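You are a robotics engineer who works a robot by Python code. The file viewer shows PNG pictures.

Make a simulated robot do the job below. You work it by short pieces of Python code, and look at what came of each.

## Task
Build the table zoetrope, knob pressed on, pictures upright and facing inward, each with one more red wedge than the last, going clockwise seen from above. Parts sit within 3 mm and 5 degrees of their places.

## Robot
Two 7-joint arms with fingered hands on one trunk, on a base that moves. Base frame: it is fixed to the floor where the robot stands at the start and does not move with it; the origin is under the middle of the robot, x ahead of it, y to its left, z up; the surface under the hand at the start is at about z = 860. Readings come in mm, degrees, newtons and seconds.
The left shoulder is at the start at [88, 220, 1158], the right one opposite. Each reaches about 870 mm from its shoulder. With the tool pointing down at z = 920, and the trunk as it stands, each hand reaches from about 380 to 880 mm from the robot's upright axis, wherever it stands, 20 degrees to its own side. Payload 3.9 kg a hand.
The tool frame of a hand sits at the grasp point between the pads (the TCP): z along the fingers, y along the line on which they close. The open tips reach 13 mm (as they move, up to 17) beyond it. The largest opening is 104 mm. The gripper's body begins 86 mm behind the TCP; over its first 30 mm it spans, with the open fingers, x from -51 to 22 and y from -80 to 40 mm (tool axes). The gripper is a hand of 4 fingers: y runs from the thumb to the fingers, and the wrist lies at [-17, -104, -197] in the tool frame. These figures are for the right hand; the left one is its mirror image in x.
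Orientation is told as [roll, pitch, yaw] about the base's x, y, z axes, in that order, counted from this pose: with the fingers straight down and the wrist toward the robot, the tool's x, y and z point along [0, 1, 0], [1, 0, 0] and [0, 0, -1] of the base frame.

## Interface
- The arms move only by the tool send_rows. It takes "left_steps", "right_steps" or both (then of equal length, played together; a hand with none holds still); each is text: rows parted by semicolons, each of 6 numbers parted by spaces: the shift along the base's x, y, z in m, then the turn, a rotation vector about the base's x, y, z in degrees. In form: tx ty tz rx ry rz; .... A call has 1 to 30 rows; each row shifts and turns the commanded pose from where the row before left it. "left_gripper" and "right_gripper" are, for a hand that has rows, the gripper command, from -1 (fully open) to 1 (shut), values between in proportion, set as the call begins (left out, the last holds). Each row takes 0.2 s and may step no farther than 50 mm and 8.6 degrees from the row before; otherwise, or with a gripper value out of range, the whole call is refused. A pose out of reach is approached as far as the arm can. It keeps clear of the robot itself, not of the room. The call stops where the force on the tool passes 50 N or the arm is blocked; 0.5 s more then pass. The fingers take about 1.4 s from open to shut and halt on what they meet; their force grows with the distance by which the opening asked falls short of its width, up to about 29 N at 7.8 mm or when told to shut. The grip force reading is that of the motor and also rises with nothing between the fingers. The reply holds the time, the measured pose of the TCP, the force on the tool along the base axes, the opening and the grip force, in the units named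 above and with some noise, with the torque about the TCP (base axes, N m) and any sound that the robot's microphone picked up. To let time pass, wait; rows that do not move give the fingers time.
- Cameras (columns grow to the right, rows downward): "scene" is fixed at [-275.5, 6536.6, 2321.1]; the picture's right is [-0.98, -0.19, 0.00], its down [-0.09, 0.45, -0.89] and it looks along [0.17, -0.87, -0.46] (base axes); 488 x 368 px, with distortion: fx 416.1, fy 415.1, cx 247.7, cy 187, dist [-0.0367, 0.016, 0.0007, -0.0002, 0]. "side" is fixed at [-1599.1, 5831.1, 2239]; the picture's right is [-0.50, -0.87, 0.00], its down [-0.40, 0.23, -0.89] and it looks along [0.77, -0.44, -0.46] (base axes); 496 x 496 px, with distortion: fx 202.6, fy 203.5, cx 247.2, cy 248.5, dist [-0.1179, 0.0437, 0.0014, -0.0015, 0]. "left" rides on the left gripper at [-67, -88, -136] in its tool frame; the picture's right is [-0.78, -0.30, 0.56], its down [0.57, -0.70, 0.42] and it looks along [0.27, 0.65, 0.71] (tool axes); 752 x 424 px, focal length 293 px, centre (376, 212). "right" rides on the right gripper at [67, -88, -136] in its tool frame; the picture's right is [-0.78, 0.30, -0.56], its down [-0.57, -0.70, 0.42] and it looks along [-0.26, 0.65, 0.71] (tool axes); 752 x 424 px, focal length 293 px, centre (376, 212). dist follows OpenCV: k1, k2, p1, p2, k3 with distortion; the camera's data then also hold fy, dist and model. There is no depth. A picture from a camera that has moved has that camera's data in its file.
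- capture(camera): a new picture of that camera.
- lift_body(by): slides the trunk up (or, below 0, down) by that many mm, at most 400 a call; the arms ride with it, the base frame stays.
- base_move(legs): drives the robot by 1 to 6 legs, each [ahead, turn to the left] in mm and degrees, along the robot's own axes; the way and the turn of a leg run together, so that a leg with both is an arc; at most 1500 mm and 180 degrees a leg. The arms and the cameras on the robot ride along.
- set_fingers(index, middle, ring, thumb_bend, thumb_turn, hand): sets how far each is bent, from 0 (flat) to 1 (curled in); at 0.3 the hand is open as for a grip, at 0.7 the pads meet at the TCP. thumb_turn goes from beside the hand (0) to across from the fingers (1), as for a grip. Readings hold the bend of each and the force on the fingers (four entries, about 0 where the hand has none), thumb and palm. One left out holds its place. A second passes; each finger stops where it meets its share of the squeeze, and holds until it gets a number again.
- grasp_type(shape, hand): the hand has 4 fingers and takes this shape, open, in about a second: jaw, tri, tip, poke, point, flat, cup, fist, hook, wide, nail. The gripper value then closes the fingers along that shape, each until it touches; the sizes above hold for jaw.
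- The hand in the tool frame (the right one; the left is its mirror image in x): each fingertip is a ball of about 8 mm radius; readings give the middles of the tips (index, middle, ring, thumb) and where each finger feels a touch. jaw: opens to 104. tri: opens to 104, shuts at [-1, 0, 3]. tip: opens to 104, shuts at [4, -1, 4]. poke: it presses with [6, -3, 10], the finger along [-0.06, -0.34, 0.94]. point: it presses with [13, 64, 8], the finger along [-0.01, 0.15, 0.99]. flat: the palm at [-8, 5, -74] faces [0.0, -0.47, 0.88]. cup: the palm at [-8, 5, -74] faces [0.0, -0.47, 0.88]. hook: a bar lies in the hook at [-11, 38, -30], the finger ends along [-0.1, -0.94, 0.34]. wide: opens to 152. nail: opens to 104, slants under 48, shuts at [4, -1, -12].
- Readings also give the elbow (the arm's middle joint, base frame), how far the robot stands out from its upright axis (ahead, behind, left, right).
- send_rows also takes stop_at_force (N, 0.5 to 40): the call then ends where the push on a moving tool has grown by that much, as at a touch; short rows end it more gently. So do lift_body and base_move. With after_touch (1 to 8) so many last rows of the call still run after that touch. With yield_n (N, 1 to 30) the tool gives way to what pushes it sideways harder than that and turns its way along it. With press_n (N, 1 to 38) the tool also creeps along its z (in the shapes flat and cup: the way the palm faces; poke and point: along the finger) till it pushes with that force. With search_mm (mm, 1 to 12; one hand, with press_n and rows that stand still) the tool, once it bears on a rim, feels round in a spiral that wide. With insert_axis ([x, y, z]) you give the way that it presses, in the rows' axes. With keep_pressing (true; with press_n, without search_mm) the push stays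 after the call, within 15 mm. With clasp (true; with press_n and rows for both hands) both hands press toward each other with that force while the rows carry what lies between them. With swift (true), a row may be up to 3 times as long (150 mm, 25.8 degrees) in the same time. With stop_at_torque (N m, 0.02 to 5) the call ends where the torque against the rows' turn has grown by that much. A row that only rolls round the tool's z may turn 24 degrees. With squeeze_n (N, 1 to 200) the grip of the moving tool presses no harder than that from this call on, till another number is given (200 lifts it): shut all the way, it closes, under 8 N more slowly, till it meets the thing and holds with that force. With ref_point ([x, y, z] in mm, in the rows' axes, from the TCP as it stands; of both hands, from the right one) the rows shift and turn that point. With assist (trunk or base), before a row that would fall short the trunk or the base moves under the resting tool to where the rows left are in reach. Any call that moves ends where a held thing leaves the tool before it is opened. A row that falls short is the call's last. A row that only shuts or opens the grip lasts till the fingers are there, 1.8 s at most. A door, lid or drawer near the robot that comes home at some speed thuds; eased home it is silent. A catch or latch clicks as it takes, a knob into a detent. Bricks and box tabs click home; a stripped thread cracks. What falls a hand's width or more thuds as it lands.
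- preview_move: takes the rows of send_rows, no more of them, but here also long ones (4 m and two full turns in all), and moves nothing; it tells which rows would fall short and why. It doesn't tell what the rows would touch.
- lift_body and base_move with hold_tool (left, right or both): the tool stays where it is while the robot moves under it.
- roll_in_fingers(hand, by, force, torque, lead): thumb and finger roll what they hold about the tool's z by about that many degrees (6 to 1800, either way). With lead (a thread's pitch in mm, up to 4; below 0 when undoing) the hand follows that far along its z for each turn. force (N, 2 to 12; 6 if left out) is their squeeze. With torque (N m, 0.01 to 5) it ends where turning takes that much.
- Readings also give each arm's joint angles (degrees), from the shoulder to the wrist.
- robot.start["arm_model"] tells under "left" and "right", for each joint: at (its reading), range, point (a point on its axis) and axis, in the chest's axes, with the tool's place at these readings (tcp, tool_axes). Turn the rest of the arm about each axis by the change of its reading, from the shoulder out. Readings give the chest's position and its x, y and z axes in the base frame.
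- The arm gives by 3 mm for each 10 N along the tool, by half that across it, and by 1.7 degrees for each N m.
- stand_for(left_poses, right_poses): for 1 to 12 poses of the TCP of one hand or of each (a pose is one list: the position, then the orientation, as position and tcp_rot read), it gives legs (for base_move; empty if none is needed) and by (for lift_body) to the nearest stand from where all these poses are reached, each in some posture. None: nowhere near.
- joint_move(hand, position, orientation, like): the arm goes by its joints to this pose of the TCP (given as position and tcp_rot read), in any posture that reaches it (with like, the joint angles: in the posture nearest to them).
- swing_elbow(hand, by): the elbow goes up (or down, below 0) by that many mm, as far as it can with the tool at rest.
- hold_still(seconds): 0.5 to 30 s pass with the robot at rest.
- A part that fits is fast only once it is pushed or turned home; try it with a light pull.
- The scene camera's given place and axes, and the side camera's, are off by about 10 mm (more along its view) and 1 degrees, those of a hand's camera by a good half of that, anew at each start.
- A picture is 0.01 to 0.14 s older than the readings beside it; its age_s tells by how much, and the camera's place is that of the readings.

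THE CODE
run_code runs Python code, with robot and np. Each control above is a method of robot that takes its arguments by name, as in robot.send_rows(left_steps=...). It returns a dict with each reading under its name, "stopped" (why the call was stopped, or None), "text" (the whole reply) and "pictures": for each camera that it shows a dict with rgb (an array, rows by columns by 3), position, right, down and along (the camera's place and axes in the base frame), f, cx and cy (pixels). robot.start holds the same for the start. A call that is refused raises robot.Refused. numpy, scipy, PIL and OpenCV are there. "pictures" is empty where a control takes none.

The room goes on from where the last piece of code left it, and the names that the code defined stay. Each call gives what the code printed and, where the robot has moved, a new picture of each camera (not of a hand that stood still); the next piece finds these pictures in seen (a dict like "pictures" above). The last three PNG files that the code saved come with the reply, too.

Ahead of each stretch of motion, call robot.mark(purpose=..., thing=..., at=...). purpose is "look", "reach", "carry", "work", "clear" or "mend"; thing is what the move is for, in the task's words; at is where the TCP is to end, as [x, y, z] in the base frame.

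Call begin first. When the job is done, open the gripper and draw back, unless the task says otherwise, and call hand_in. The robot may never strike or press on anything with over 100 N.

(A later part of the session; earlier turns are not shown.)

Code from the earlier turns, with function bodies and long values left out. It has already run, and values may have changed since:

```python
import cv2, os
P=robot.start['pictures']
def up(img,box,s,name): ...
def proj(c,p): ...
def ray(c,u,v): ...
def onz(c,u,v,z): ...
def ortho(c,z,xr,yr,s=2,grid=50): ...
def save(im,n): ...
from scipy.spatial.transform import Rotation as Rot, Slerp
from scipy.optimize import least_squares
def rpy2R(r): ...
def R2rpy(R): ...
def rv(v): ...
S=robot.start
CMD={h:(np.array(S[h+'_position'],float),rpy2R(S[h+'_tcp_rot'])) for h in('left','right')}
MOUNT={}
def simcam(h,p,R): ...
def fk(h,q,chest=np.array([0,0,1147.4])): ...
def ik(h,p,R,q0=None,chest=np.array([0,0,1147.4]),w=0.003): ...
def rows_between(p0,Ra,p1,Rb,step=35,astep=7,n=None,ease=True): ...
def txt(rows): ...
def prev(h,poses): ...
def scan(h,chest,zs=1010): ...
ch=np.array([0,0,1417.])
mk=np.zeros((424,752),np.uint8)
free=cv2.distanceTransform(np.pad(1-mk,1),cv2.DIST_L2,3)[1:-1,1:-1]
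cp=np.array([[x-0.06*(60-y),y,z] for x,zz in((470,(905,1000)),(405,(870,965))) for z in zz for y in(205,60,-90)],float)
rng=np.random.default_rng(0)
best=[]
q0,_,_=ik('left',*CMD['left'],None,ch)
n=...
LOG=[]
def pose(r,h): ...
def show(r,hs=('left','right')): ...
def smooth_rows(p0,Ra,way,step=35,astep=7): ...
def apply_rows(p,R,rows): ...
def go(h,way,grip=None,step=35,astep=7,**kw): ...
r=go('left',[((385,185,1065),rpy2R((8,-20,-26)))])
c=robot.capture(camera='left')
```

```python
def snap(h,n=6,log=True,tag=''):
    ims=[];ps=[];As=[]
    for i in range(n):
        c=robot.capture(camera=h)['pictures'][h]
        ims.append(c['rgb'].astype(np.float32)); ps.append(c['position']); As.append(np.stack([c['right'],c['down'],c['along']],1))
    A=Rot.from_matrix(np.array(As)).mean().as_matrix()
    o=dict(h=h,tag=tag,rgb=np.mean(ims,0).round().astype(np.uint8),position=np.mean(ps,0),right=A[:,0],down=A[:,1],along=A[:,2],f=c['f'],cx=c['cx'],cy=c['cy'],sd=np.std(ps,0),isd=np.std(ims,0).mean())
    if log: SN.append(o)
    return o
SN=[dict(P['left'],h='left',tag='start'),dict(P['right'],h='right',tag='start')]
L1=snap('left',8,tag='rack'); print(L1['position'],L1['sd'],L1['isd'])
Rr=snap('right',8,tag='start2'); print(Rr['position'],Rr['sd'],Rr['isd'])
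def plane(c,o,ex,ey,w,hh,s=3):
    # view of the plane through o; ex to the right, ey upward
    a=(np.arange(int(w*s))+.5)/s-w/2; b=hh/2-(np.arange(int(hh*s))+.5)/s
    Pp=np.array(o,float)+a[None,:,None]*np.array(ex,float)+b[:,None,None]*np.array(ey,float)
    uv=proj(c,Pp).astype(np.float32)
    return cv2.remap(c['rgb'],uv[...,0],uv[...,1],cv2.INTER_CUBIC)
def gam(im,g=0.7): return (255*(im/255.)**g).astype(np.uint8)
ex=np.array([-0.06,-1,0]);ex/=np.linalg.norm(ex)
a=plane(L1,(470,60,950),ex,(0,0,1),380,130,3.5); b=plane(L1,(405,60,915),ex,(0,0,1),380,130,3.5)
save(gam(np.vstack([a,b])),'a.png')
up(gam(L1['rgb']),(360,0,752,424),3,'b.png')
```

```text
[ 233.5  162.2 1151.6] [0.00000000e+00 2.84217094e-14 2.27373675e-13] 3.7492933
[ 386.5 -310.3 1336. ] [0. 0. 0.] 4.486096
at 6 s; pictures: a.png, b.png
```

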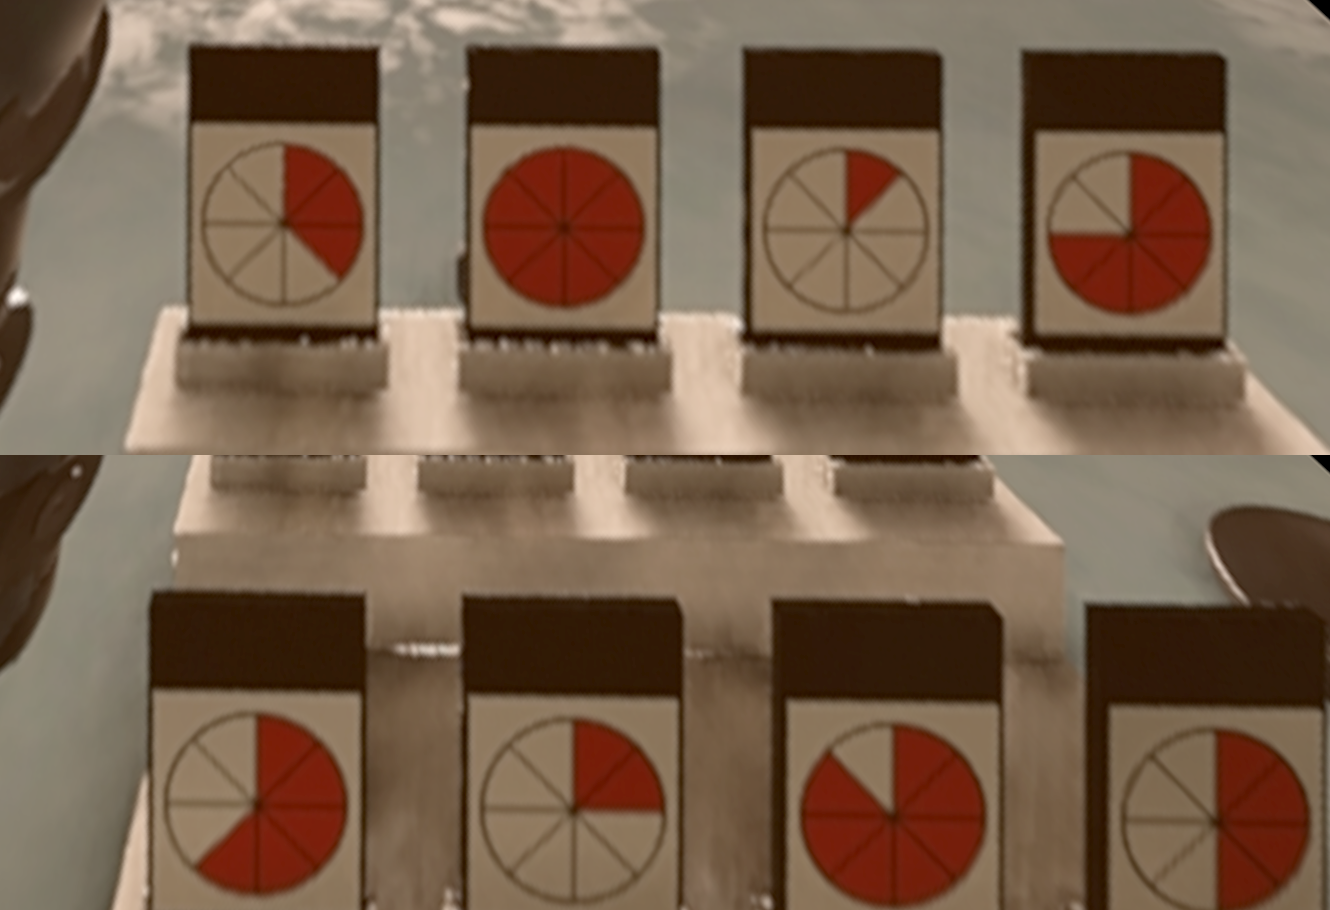

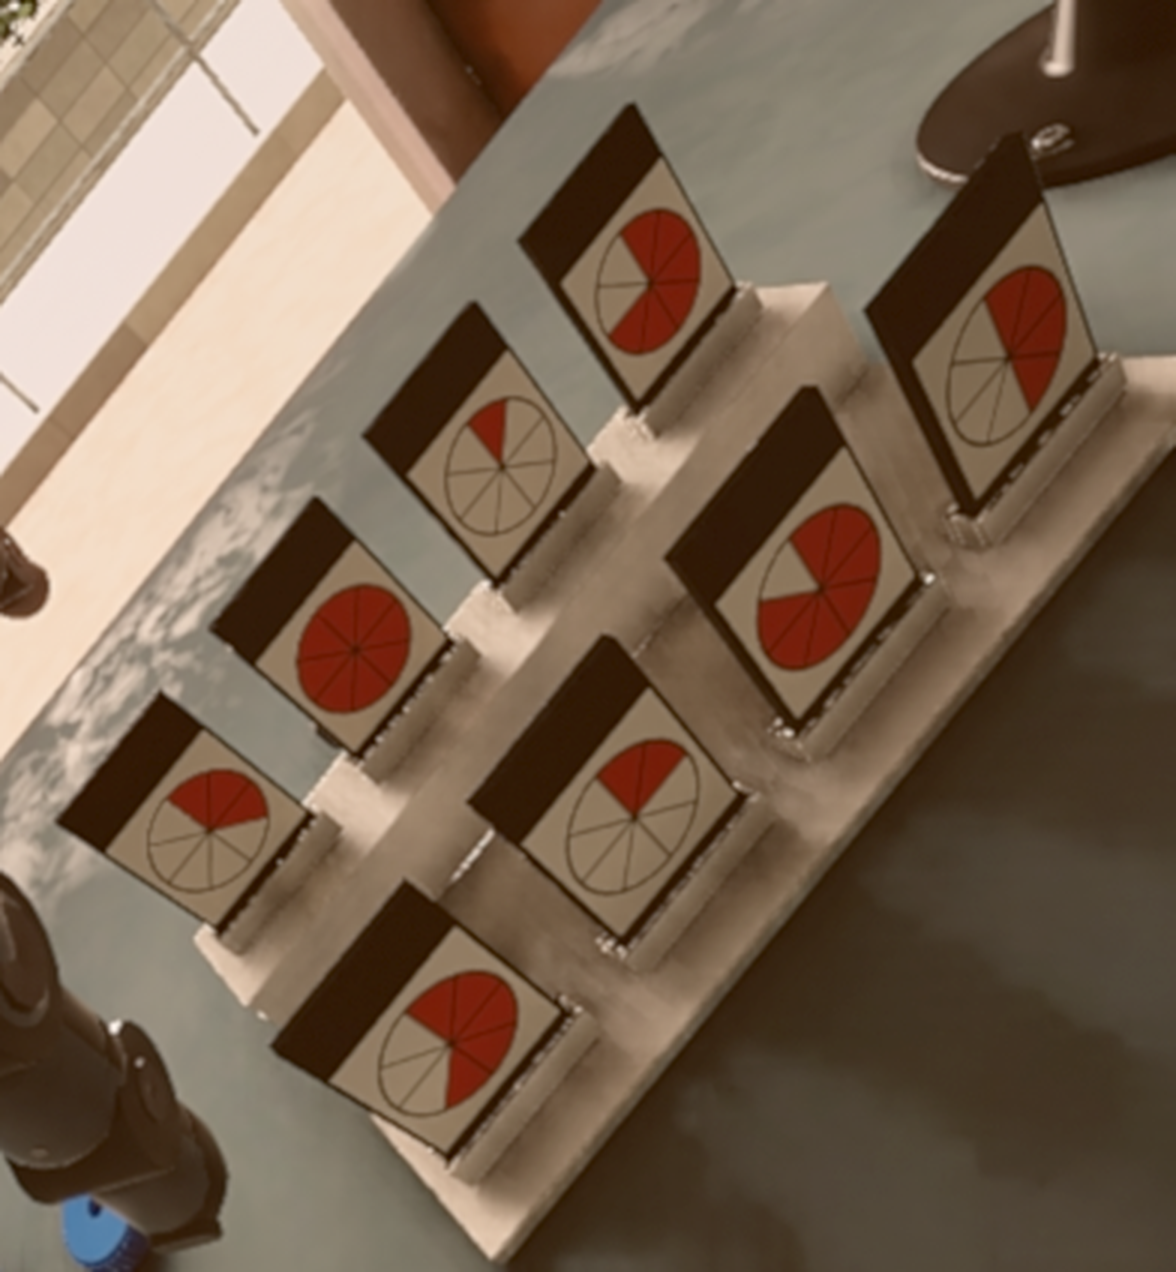

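```python
print(onz(L1,392,408,875))
robot.mark(purpose='reach',thing='drum disc of the zoetrope',at=[563,-489,895])
r=robot.grasp_type(shape='tri',hand='right'); print(r['right_fingertips'])
CMD['right']=(np.array([473.7,-378.3,1199.1]),rpy2R((0,0,0)))
r=go('right',[((555,-480,1030),rpy2R((0,0,-25)))],grip=-0.3)
print(r['right_fingertips'])
R1=snap('right',8,tag='predisc'); R1['r']=r
save(gam(R1['rgb']),'a.png')
```

```text
[486.86395763 316.16271503 875.        ]
[[12.1, 59.1, 3.5], [-10.6, 59.5, 3.8], [-30.0, -7.5, -50.7], [-0.3, -59.1, 0.7]]
t 9.0 stopped None
right [556.7, -479.1, 1032.8] [-0.2, 0.3, -24.8] F [-0.5, 0.1, -0.9] T [0.0, 0.02, -0.02] open 65.5 gf 0.1 q [2.2, 38.2, 0.0, 96.3, 19.5, -65.2, 32.4]
[[10.8, 41.9, 4.3], [-10.9, 40.8, 4.0], [-30.6, -6.5, -53.6], [0.0, -42.0, 2.6]]
at 9 s; pictures: scene, right, side, a.png
```

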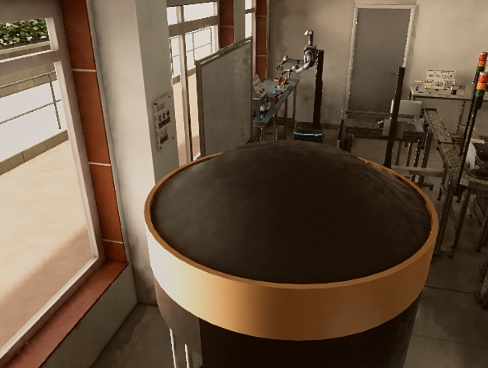

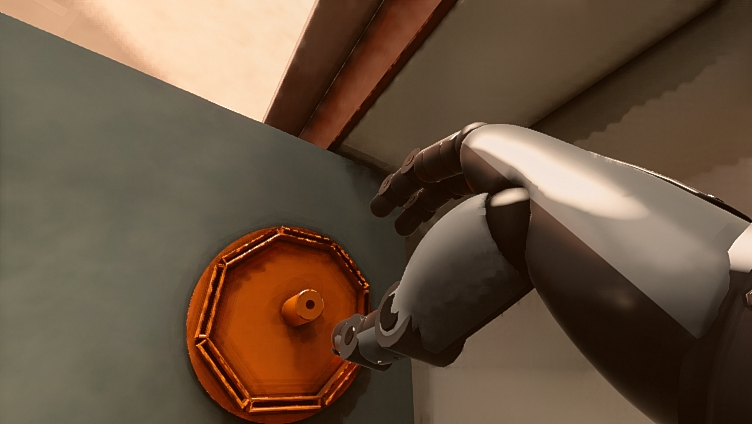

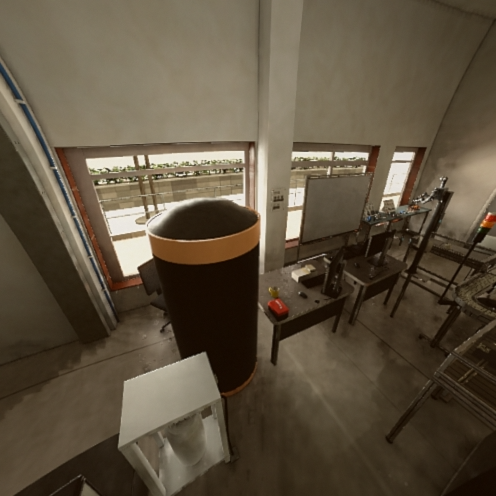

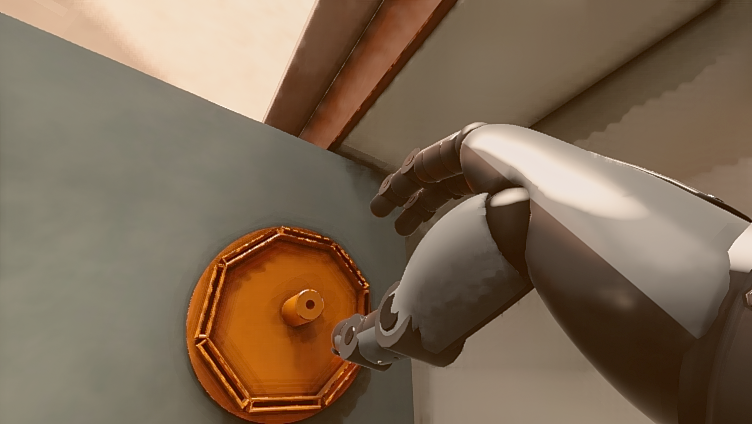

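```python
print(R1['position'],seen['right']['position'],seen['right']['age_s'])
R1b=snap('right',8,log=False); print(R1b['position'],R1b['along'],R1['along'], simcam('right',*CMD['right'])['position'],simcam('right',*pose(r,'right'))['position'])
pv=robot.preview_move(right_steps='0 0 0 0 0 0'); print(pv.keys(),pv['text'])
def crop(c,box,s,g=0.7,grid=20,marks=None):
    x0,y0,x1,y1=box
    M=np.array([[s,0,-(x0)*s],[0,s,-(y0)*s]],float)   # pixel centre u -> (u-x0)*s
    im=cv2.warpAffine(gam(c['rgb'],g),M,(int((x1-x0)*s),int((y1-y0)*s)),flags=cv2.INTER_CUBIC)
    if grid:
        for x in range(int(np.ceil(x0/grid))*grid,x1,grid):
            q=int((x-x0)*s); cv2.line(im,(q,0),(q,10),(0,255,255),1); cv2.putText(im,str(x),(q-12,22),0,0.4,(0,255,255),1)
        for y in range(int(np.ceil(y0/grid))*grid,y1,grid):
            q=int((y-y0)*s); cv2.line(im,(0,q),(10,q),(0,255,255),1); cv2.putText(im,str(y),(12,q+4),0,0.4,(0,255,255),1)
    if marks is not None:
        for u,v in np.reshape(marks,(-1,2)):
            cv2.circle(im,(int(round((u-x0)*s)),int(round((v-y0)*s))),1,(0,255,0),-1)
    return im
save(crop(R1b,(180,214,390,424),5),'a.png')
save(crop(Rr,(270,255,390,385),8),'b.png')
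print(np.abs(R1b['rgb'].astype(int)-R1['rgb']).mean())
```

```text
[ 504.1 -381.3 1168.9] [ 504.1 -381.3 1168.9] 0.038
[ 504.1 -381.3 1168.9] [ 0.47510855 -0.51345433 -0.71458836] [ 0.47510855 -0.51345433 -0.71458836] [ 503.91675427 -382.03249516 1166.3       ] [ 506.12230708 -381.17921313 1169.32192673]
dict_keys(['stopped', 'text', 'every row is in reach', 'right fingertips at the last pose, as now bent (base frame)', 'pictures']) every row is in reach
right fingertips at the last pose, as now bent (base frame): [[598.0, -487.0, 1027.0], [587.0, -507.0, 1027.0], [536.0, -504.0, 1085.0], [517.0, -462.0, 1028.0]]
0.5654669309514251
at 9 s; pictures: scene, side, a.png, b.png
```

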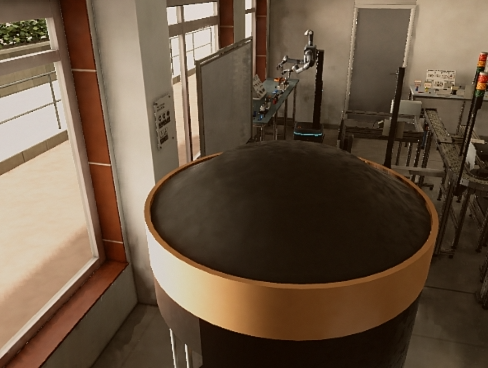

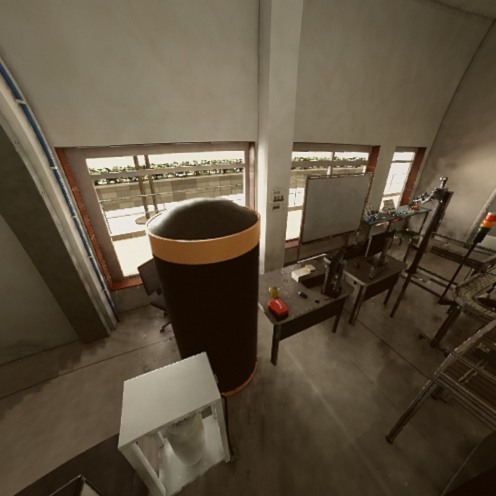

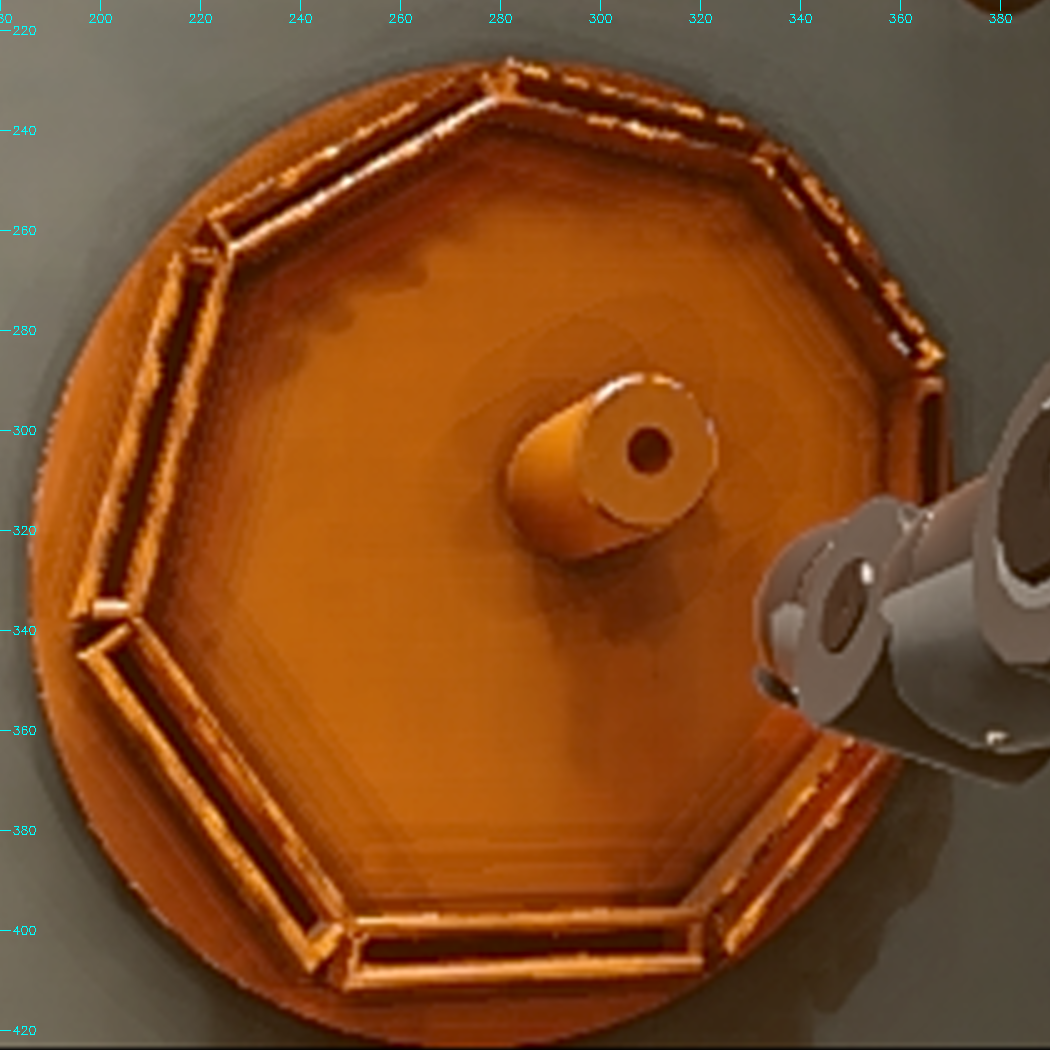

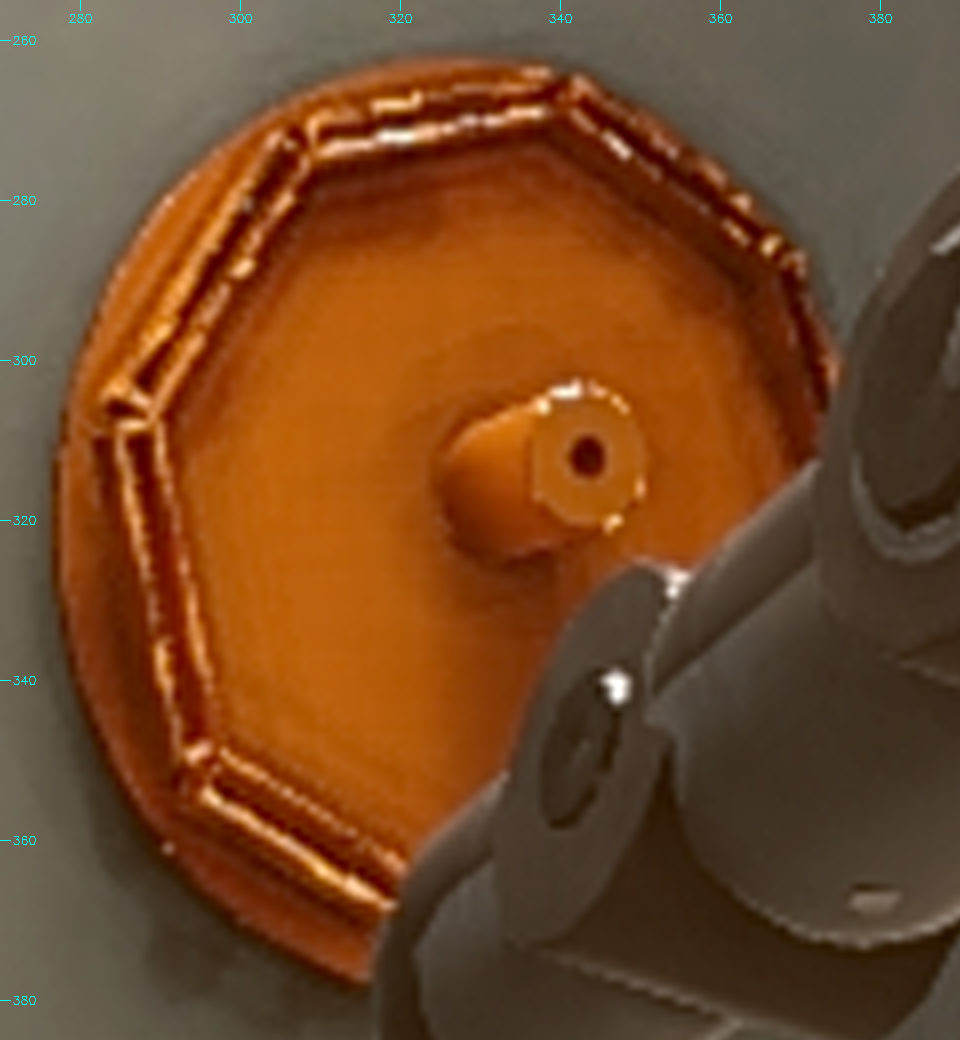

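```python
ML=MOUNT['left'][1]; MR=MOUNT['right'][1]
F=np.diag([-1,1,1.]); Mm=(MR+F@ML@np.diag([-1,1,1.]))/2
u_,_,v_=np.linalg.svd(Mm); Mm=u_@v_
MOUNT={'right':(np.array([67.4,-87.7,-136.]),Mm),'left':(np.array([-67.4,-87.7,-136.]),F@Mm@np.diag([-1,1,1.]))}
def camA(c): return np.stack([c['right'],c['down'],c['along']],1)
def toolpose(c):
    t,M=MOUNT[c['h']]; R=camA(c)@M.T; return c['position']-R@t,R
for c in SN: p,R=toolpose(c); print(c['h'],c['tag'],p.round(2),R2rpy(R).round(2))
def tri(obs):
    A=np.zeros((3,3));b=np.zeros(3)
    for c,u,v in obs:
        d=ray(c,u,v); M=np.eye(3)-np.outer(d,d); A+=M; b+=M@c['position']
    X=np.linalg.solve(A,b)
    return X,[ (proj(c,X)-[u,v]).round(1).tolist() for c,u,v in obs]
print(tri([(R1,309.6,304.0),(Rr,343.4,312.0)]))
def tipmarks(c,tips,rad=8):
    p,R=toolpose(c); out=[]
    for t in tips:
        X=p+R@np.array(t); d=X-c['position']; d/=np.linalg.norm(d); a=np.cross(d,[0,0,1.]); a/=np.linalg.norm(a); b=np.cross(d,a)
        out.append(proj(c,X)[None]); th=np.linspace(0,2*np.pi,24,endpoint=False)
        out.append(proj(c,X+rad*(np.cos(th)[:,None]*a+np.sin(th)[:,None]*b)))
    return np.vstack(out)
save(crop(R1,(310,140,470,385),4.5,0.5,marks=tipmarks(R1,r['right_fingertips'])),'a.png')
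save(crop(Rr,(300,140,470,424),4,0.5,marks=tipmarks(Rr,S['right_fingertips'])),'b.png')
```

```text
left start [ 551.9   111.18 1145.18] [-0.03 -0.01  0.02]
right start [ 473.2  -377.93 1200.13] [-0.03  0.01  0.02]
left rack [ 383.85  183.69 1064.06] [  8.05 -20.06 -26.25]
right start2 [ 474.09 -377.59 1199.87] [0.03 0.06 0.03]
right predisc [ 555.01 -479.45 1032.86] [ -0.11   0.11 -24.85]
(array([ 560.61987259, -485.23391921,  908.52895288]), [[-2.0, 0.1], [1.0, 0.4]])
at 9 s; pictures: a.png, b.png
```

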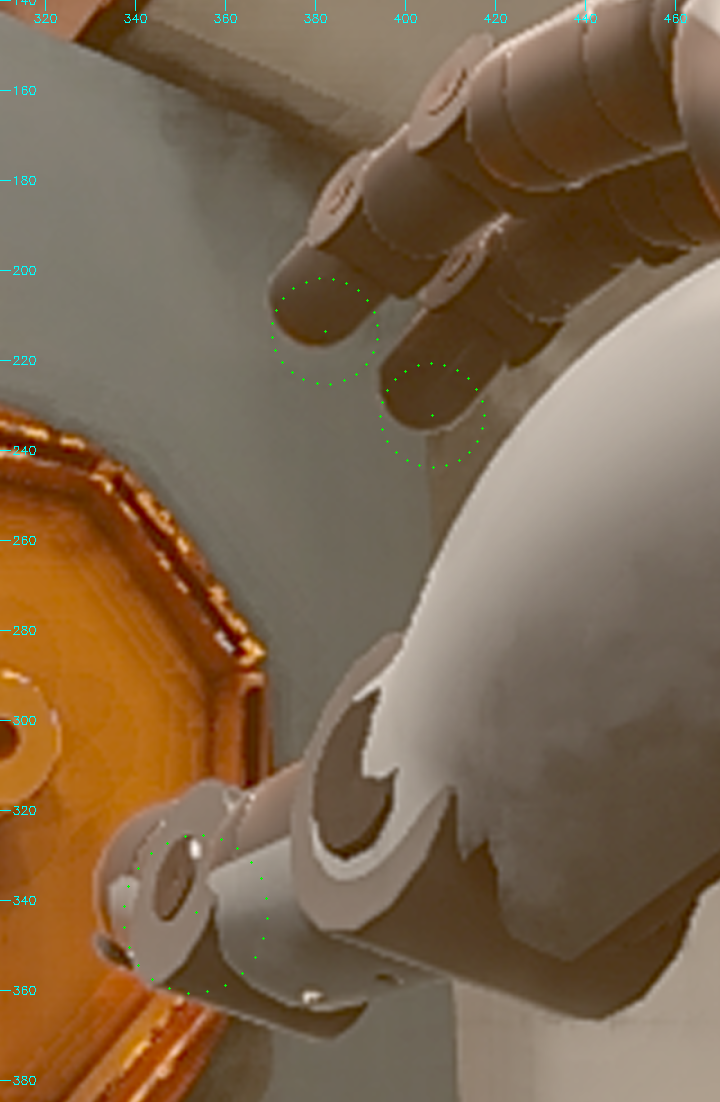

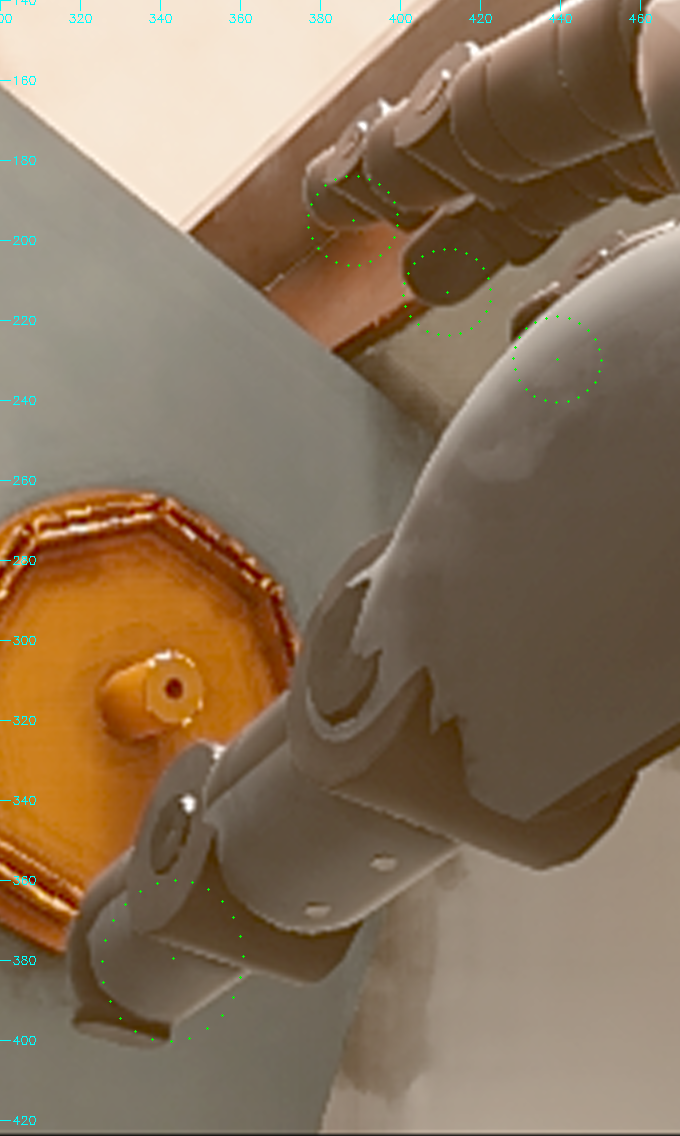

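```python
CAL={'left':np.zeros(6),'right':np.zeros(6)}   # mount error: shift (cam axes, mm), turn (cam axes, deg)
def fix(c,cal=None,dp=None):
    e=CAL[c['h']] if cal is None else cal
    A=camA(c); pos=c['position']+A@e[:3]; B=A@rv(e[3:])
    if dp is not None:
        p,R=toolpose(c); Q=rv(dp[3:]); pos=p+dp[:3]+Q@(pos-p); B=Q@B
    return dict(c,position=pos,right=B[:,0],down=B[:,1],along=B[:,2])
def toolcam(h,cal=None):
    c=simcam(h,np.zeros(3),np.eye(3)); c['h']=h; return fix(c,cal)
def edge_circle(c,u,v,rad,a0,a1,n=15,w=3):
    g=c['rgb'].astype(np.float32).mean(2); out=[]
    for a in np.radians(np.linspace(a0,a1,n)):
        rr=np.arange(rad-w,rad+w,0.1); xs=(u+rr*np.cos(a)).astype(np.float32); ys=(v+rr*np.sin(a)).astype(np.float32)
        from scipy.ndimage import map_coordinates,gaussian_filter1d
        pr=map_coordinates(g,[ys,xs],order=3); d=np.abs(gaussian_filter1d(pr,4,order=1,mode='nearest')); k=d.argmax(); out.append((xs[k],ys[k]))
    return np.array(out)
def fitc(q,rad=None):
    f=lambda x:np.hypot(q[:,0]-x[0],q[:,1]-x[1])-(x[2] if rad is None else rad)
    s=least_squares(f,[*q.mean(0),10],loss='soft_l1',f_scale=.3); return s.x,np.abs(s.fun).mean()
for c,u,v in((R1,381,205.5),(R1,405.5,224.5),(Rr,411,205)):
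    q=edge_circle(c,u,v,11,50,200); print(fitc(q))
# automatic matches between the two right views
def matches(a,b,mask):
    sift=cv2.SIFT_create(contrastThreshold=0.008)
    def kd(c):
        g=cv2.createCLAHE(3,(6,6)).apply(cv2.cvtColor(c['rgb'],cv2.COLOR_RGB2GRAY))
        return sift.detectAndCompute(g,mask)
    k1,d1=kd(a);k2,d2=kd(b); out=[]
    for m,n in cv2.BFMatcher().knnMatch(d1,d2,k=2):
        if m.distance<0.8*n.distance:
            p1=np.array(k1[m.queryIdx].pt)-0.25;p2=np.array(k2[m.trainIdx].pt)-0.25
            X,e=tri([(a,*p1),(b,*p2)])
            if np.abs(e).max()<5 and (X-a['position'])@a['along']>50: out.append((p1,p2,X,e))
    return out
mR=(255*(1-cv2.dilate(mk[:,::-1].copy(),np.ones((35,35),np.uint8)))).astype(np.uint8)
ms=matches(Rr,R1,mR); print(len(ms))
for m in ms: print(m[0].round(),m[1].round(),m[2].round(),m[3])
```

```text
(array([380.67316431, 206.16409994,  10.85622861]), np.float64(0.08248551879476883))
(array([404.40036279, 225.03567624,  10.42821062]), np.float64(0.1470425152125267))
(array([410.71607475, 206.3179917 ,  10.17661421]), np.float64(0.15247932829281982))
30
[227. 299.] [120. 343.] [ 555. -337.  668.] [[0.8, 2.2], [-3.3, -2.5]]
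[254. 259.] [ 95. 279.] [ 582. -326.  853.] [[0.0, 0.6], [-0.6, -1.0]]
[264. 226.] [ 95. 209.] [ 645. -307.  846.] [[-0.1, 0.4], [-0.2, -0.8]]
[267. 231.] [105. 217.] [ 635. -317.  854.] [[-0.1, 0.3], [-0.2, -0.7]]
[275. 240.] [130. 228.] [ 629. -336.  855.] [[-0.0, 0.3], [-0.2, -0.6]]
[284. 242.] [156. 225.] [ 643. -352.  838.] [[-0.1, 0.9], [-0.6, -1.5]]
[288. 302.] [203. 331.] [ 542. -407.  872.] [[0.7, 1.0], [-2.1, -1.2]]
[297. 288.] [215. 284.] [ 597. -420.  804.] [[-0.4, -1.1], [1.4, 1.3]]
[299. 353.] [256. 404.] [ 486. -457.  876.] [[0.9, 0.6], [-2.0, -0.2]]
[300. 283.] [215. 284.] [ 586. -412.  856.] [[0.3, 0.6], [-1.0, -0.8]]
[300. 176.] [144. 102.] [ 791. -305.  837.] [[-0.8, 0.8], [0.8, -1.9]]
[308. 125.] [180.  51.] [1901. -147.  -39.] [[0.7, -0.2], [-0.8, 0.6]]
[309. 227.] [197. 182.] [ 697. -376.  843.] [[-0.0, 0.0], [0.0, -0.1]]
[310. 185.] [144. 102.] [ 707. -328.  934.] [[-0.9, 0.9], [1.1, -2.4]]
[310. 185.] [144. 102.] [ 707. -328.  934.] [[-0.9, 0.9], [1.1, -2.4]]
[312. 250.] [221. 220.] [ 665. -407.  830.] [[0.0, 0.9], [-0.6, -1.3]]
[315. 299.] [257. 293.] [ 588. -457.  824.] [[0.7, 0.8], [-1.7, -0.7]]
[330. 106.] [200.  18.] [2102. -182.   40.] [[0.5, -0.1], [-0.7, 0.3]]
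[331. 310.] [291. 304.] [ 567. -479.  873.] [[1.6, 0.9], [-3.1, -0.3]]
[337. 112.] [212.  25.] [2105. -239.   33.] [[0.3, -0.1], [-0.4, 0.2]]
[341. 102.] [215.  10.] [2270. -223.    4.] [[1.2, -0.0], [-1.7, 0.4]]
[342. 115.] [222.  28.] [2065. -283.   68.] [[0.7, -0.1], [-0.9, 0.3]]
[354. 126.] [245.  40.] [2105. -393.   38.] [[0.9, 0.0], [-1.2, 0.3]]
[366. 132.] [264.  47.] [2156. -490.   18.] [[0.9, 0.1], [-1.2, 0.1]]
[369. 124.] [263.  34.] [2164. -470.   83.] [[0.6, 0.0], [-0.8, 0.1]]
[369. 124.] [263.  34.] [2164. -470.   83.] [[0.6, 0.0], [-0.8, 0.1]]
[373. 229.] [312. 151.] [ 716. -470.  932.] [[1.1, 0.4], [-2.1, -0.0]]
[378. 110.] [268.  12.] [2403. -473.   74.] [[0.8, 0.1], [-1.1, 0.0]]
[382. 105.] [272.   5.] [2536. -485.   45.] [[0.8, 0.2], [-1.1, -0.0]]
[388. 109.] [280.   8.] [2414. -525.  127.] [[0.8, 0.2], [-1.1, -0.1]]
at 9 s; pictures: none, as the robot has not moved
```

```python
TIPS={'right':[(np.array([10.8,41.9,4.3]),(380.7,206.1)),(np.array([-10.9,40.8,4.0]),(404.5,224.8)),(np.array([-10.6,59.5,3.8]),(410.9,206.0))],'left':[]}
TR={}  # name -> list of (view,u,v,sigma)
TR['hub0']=[(R1,309.6,304.0,.3),(Rr,343.4,312.0,.3)]
for i,m in enumerate(ms):
    if m[2][2]<200 or 835<m[2][2]<860 and m[2][1]>-400: TR['s%d'%i]=[(Rr,*m[0],.7),(R1,*m[1],.7)]
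def ba(TR,extra=None,nx=0,x0=None,verbose=True,tipsig=1.0):
    views=[]
    for t in TR.values():
        for o in t:
            if not any(o[0] is v for v in views): views.append(o[0])
    for v in EXTRAV:
        if not any(v is w for w in views): views.append(v)
    vi={id(v):i for i,v in enumerate(views)}; names=list(TR)
    X0=np.array([tri([(fix(o[0]),o[1],o[2]) for o in TR[n]])[0] for n in names]).reshape(-1,3)
    nv=len(views)
    def unpack(x):
        cal={'left':x[:6],'right':x[6:12]}; dp=x[12:12+6*nv].reshape(-1,6); X=x[12+6*nv:12+6*nv+3*len(names)].reshape(-1,3); return cal,dp,X,x[12+6*nv+3*len(names):]
    def f(x,det=False):
        cal,dp,X,ex_=unpack(x); cs=[fix(v,cal[v['h']],dp[i]) for i,v in enumerate(views)]
        res=[x[:3]/4,x[3:6]/.45,x[6:9]/4,x[9:12]/.45,(dp[:,:3]/.4).ravel(),(dp[:,3:]/.05).ravel()]; D={}
        for h in TIPS:
            tc=toolcam(h,cal[h])
            for t,uv in TIPS[h]: e=proj(tc,t)-uv; res.append(e/tipsig); D.setdefault('tip'+h,[]).append(e.round(1).tolist())
        for n,Xn in zip(names,X):
            for o in TR[n]: e=proj(cs[vi[id(o[0])]],Xn)-o[1:3]; res.append(e/o[3]); D.setdefault(n,[]).append(e.round(1).tolist())
        if extra: res.append(extra(ex_,lambda v:cs[vi[id(v)]],dict(zip(names,X)),D))
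        return D if det else np.concatenate(res)
    xi=np.r_[CAL['left'],CAL['right'],np.zeros(6*nv),X0.ravel(),[] if x0 is None else x0]
    s=least_squares(f,xi,loss='soft_l1',f_scale=2,x_scale='jac',max_nfev=40)
    cal,dp,X,ex_=unpack(s.x); sd=np.sqrt(np.diag(np.linalg.pinv(s.jac.T@s.jac))); sc,sdp,sX,sex=unpack(sd)
    D=f(s.x,True)
    if verbose:
        for h in cal: print(h,cal[h].round(2),'+-',sc[h].round(2),D.get('tip'+h))
        for n,a,b in zip(names,X,sX):
            if n[0]!='s' or not n[1].isdigit(): print(n,a.round(1),b.round(1),D[n])
        print('cost',s.cost,len(s.fun)-len(s.x))
    return dict(cal=cal,dp={id(v):dp[i] for i,v in enumerate(views)},X=dict(zip(names,X)),ex=ex_,sex=sex,D=D,views=views)
EXTRAV=[]
B=ba(TR)
CAL['right']=B['cal']['right']
```

```text
left [0. 0. 0. 0. 0. 0.] +- [4.   4.   4.   0.45 0.45 0.45] None
right [ 0.66  2.99  0.44 -0.62  0.06 -0.35] +- [1.02 0.96 3.   0.24 0.27 0.37] [[0.2, -0.1], [0.2, 0.2], [-0.4, -0.0]]
hub0 [ 555.7 -490.9  903.7] [1.8 2.3 4.6] [[-0.0, -0.0], [0.0, 0.0]]
cost 8.63471557812481 26
at 9 s; pictures: none, as the robot has not moved
```

```python
CMD['right']=(np.array([555.5,-479.7,1031.3]),rpy2R((0,0,-25)))
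r=go('right',[((556,-489,935),rpy2R((0,0,-25)))],grip=-0.1,step=25)
print(r['right_fingertips'])
R2=snap('right',8,tag='overhub'); R2['r']=r; print(toolpose(R2)[0],R2rpy(toolpose(R2)[1]))
save(crop(R2,(190,150,460,424),4,marks=np.vstack([proj(fix(R2),B['X']['hub0'])])),'a.png')
```

```text
t 10.4 stopped None
right [555.9, -486.7, 931.6] [-0.1, 0.1, -24.7] F [-0.8, -0.5, -0.3] T [-0.02, -0.01, 0.05] open 56.3 gf 0.1 q [3.5, 33.2, -4.2, 80.4, 15.0, -50.2, 31.7]
[[10.2, 36.4, 3.0], [-11.7, 37.0, 3.9], [-30.2, -6.5, -52.8], [-0.4, -36.9, 2.9]]
[ 556.33955141 -487.1858977   932.7324845 ] [ -0.1445964    0.15584676 -24.75439148]
at 10 s; pictures: scene, right, side, a.png
```

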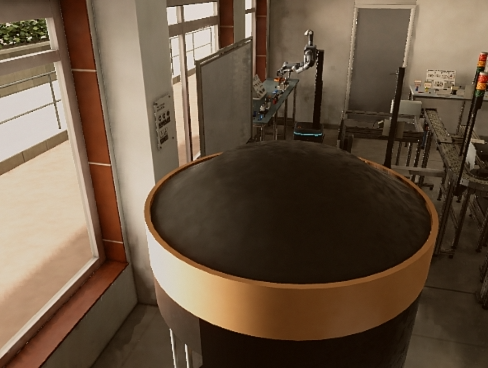

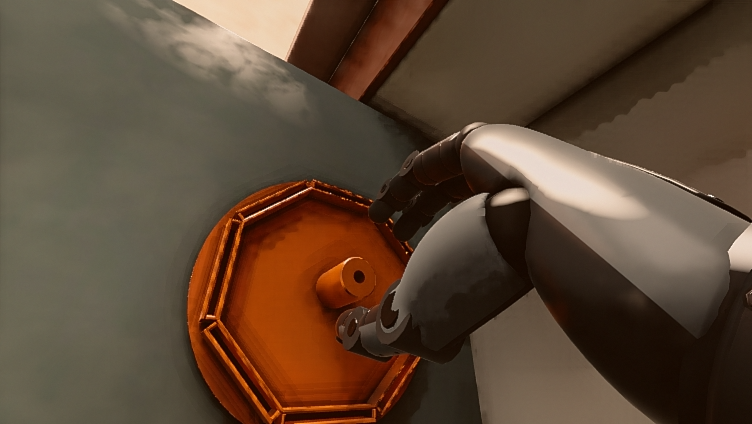

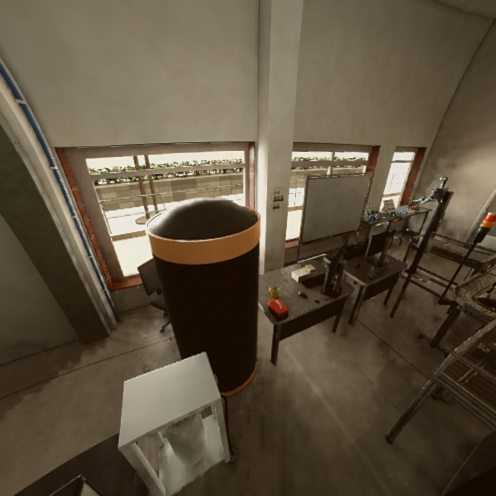

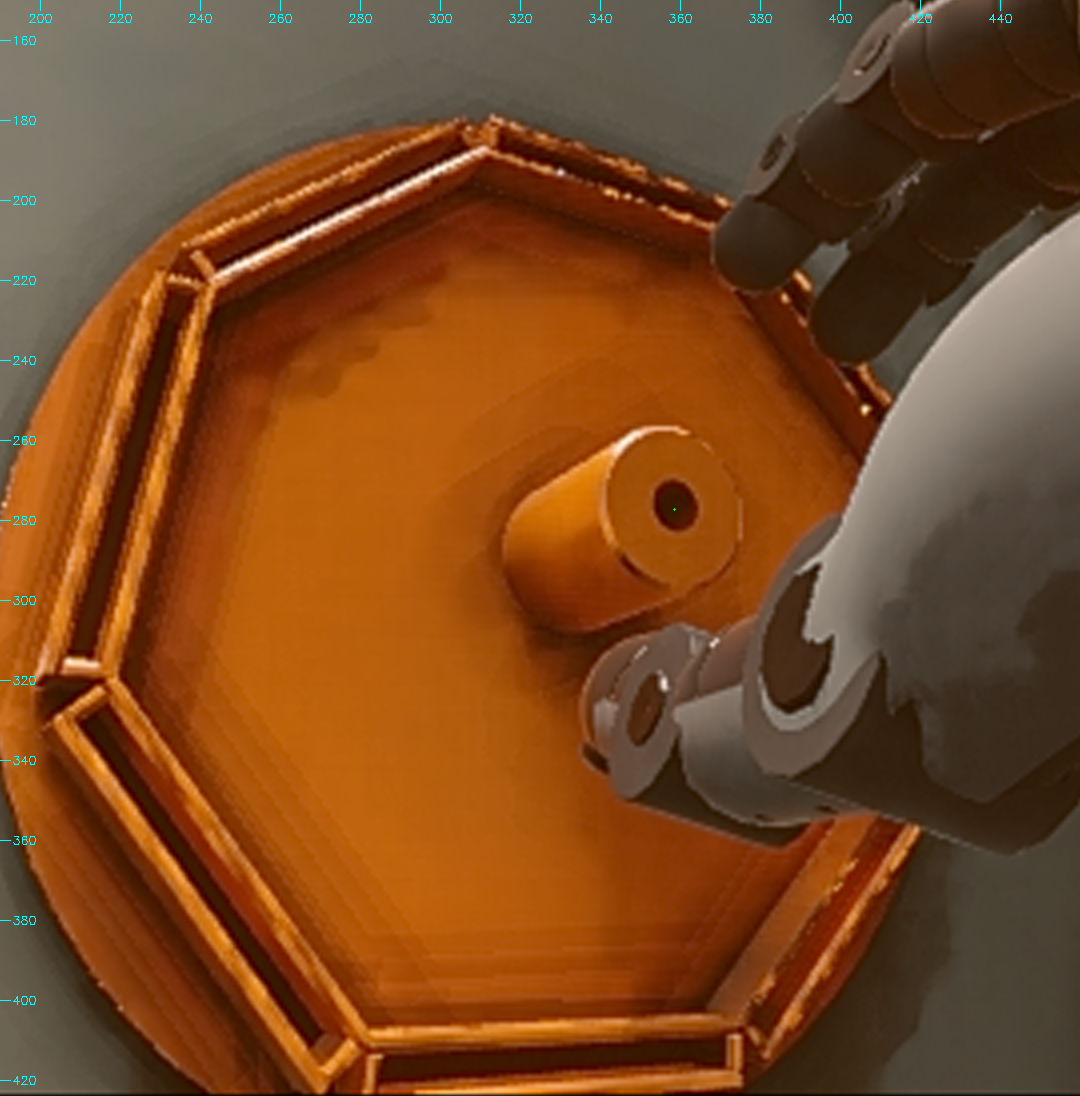

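```python
TR['hub0'].append((R2,358.8,276.3,.3))
TR['cA']=[(R2,311.5,187.5,.7),(R1,280.3,233.5,.7)]
TR['e1']=[(R2,210,316.3,.5),(R1,202,335.5,.5),(Rr,286.7,308.2,.6)][:2]
TR['e2']=[(R2,373.3,414.5,.5),(R1,318.8,402.6,.5)]
TR['e3']=[(R2,240.5,216,.5),(R1,223.3,260.6,.5)]
TR['cD']=[(R2,280.5,408.5,.6),(R1,249.0,398.5,.6)]
ms2=matches(fix(R1),fix(R2),mR); k=0
for m in ms2:
    if 845<m[2][2]<870 and np.hypot(m[2][0]-556,m[2][1]+490)>115 and np.abs(m[3]).max()<1.5 or (m[2][2]<300 and np.abs(m[3]).max()<1.5):
        TR['s%d'%(100+k)]=[(R1,*m[0],.7),(R2,*m[1],.7)]; k+=1
print(k)
B=ba(TR); CAL['right']=B['cal']['right']
def fx(c): return fix(c,None,B['dp'].get(id(c)))
def top(c,cen,z,w,s=5,g=0.7,ang=0):
    a=np.radians(ang); ey=np.array([np.cos(a),np.sin(a),0]); ex_=np.array([np.sin(a),-np.cos(a),0])
    im=gam(plane(c,(cen[0],cen[1],z),ex_,ey,w,w,s),g); n=im.shape[0]
    for d in range(-int(w/2/10)*10,int(w/2)+1,10):
        q=int(round(n/2+d*s)); cv2.line(im,(q,0),(q,8),(0,255,255),1); cv2.line(im,(0,q),(8,q),(0,255,255),1)
        if d%20==0: cv2.putText(im,str(-d),(q-10,20),0,.4,(0,255,255),1); cv2.putText(im,str(-d),(10,q+4),0,.4,(0,255,255),1)
    return im
H=B['X']['hub0']; zs=np.mean([B['X'][k][2] for k in('cA','e1','e2','e3','cD')]); print(H,zs)
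save(top(fx(R2),H,zs,200),'a.png'); save(top(fx(R1),H,zs,200),'b.png')
```

```text
12
left [0. 0. 0. 0. 0. 0.] +- [4.   4.   4.   0.45 0.45 0.45] None
right [ 0.31  3.28 -0.03 -0.53  0.15 -0.28] +- [0.89 0.84 2.93 0.2  0.23 0.34] [[0.3, -0.0], [0.2, 0.2], [-0.4, 0.0]]
hub0 [ 555.9 -490.6  904.3] [1.5 1.8 2.6] [[-0.0, -0.0], [0.0, -0.0], [0.0, 0.0]]
cA [ 631.9 -464.3  878.3] [3.1 2.5 4.9] [[0.1, 0.0], [-0.1, -0.1]]
e1 [ 531.2 -410.6  879.7] [2.2 1.9 9.5] [[0.1, 0.1], [-0.2, -0.1]]
e2 [ 475.6 -514.4  879.1] [1.4 2.6 4. ] [[0.0, -0.1], [-0.0, 0.2]]
e3 [ 595.1 -416.4  877.2] [2.5 1.9 4.6] [[-0.5, -0.2], [0.8, 0.2]]
cD [ 485.  -452.9  881.6] [1.7 2.6 7.2] [[-0.1, 0.4], [0.2, -0.7]]
cost 14.20914813394992 45
[ 555.92533408 -490.57531165  904.31973793] 879.188110455706
at 10 s; pictures: a.png, b.png
```

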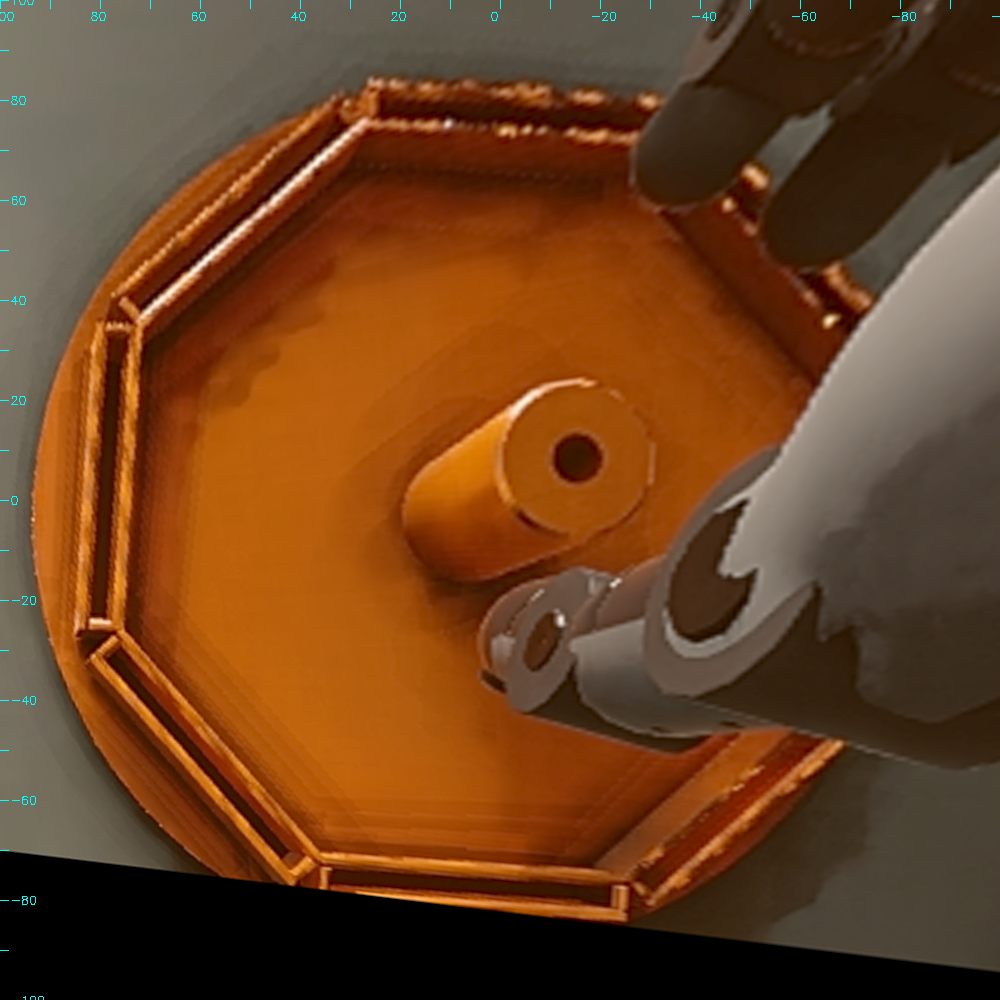

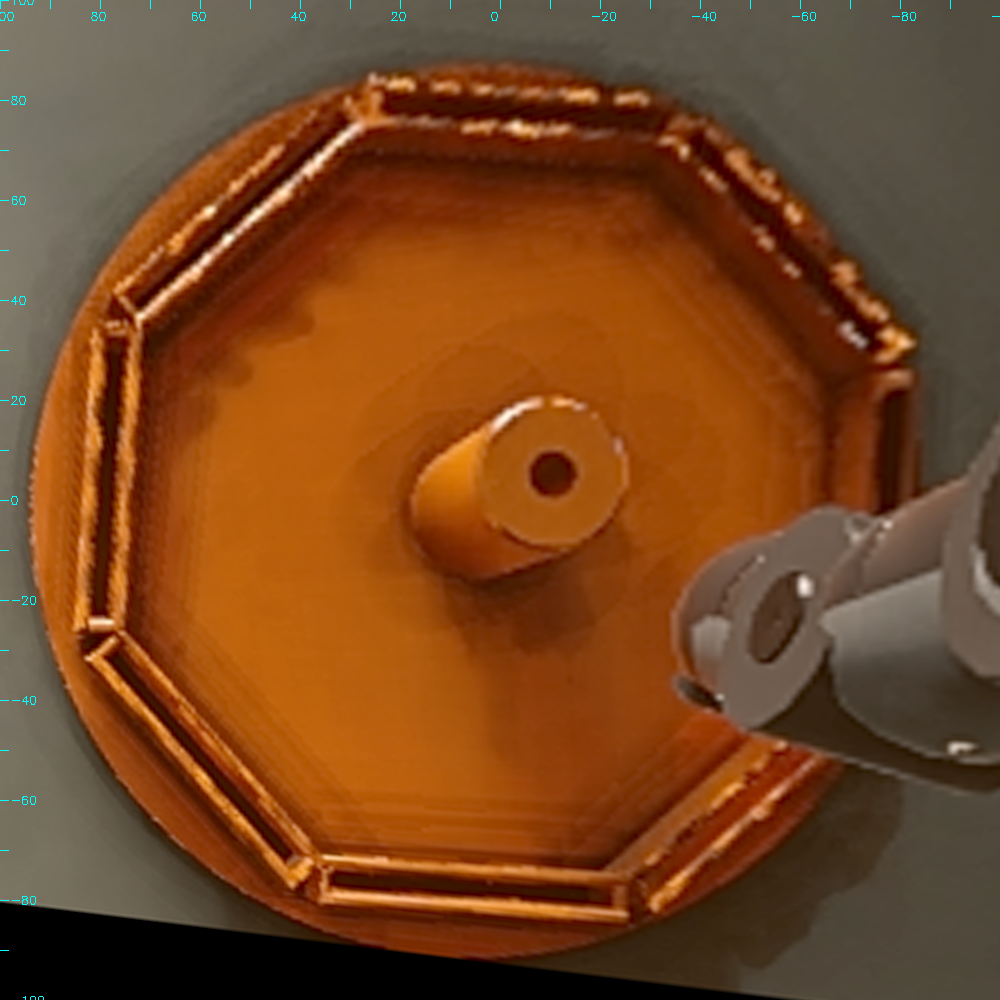

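```python
def meas(r,h):
    p,R=pose(r,h)
    c=r['pictures'].get(h) if r.get('pictures') else None
    if c is not None:
        p2,R2_=toolpose(dict(c,h=h)); return (p+p2)/2,Rot.from_matrix(np.array([R,R2_])).mean().as_matrix()
    return p,R
def sync(r,h): CMD[h]=meas(r,h)
def grip(h,val,n=1,**kw):
    r=robot.send_rows(**{h+'_steps':'; '.join(['0 0 0 0 0 0']*n),h+'_gripper':val},**kw); show(r,(h,)); print(r[h+'_fingertips'],r[h+'_finger forces']); return r
print(r['pictures'].keys())
sync(r,'right')
r=go('right',[((556.3,-489.7,893),rpy2R((0,0,-25)))],step=14)
print(meas(r,'right')[0])
```

```text
dict_keys([])
t 11.4 stopped None
right [555.7, -494.0, 895.0] [0.1, -0.3, -25.3] F [-0.1, 0.1, 0.5] T [0.01, -0.02, -0.01] open 56.3 gf 0.1 q [5.1, 31.3, -5.1, 72.5, 13.6, -43.7, 31.7]
[ 555.7 -494.   895. ]
at 11 s; pictures: scene, right, side
```

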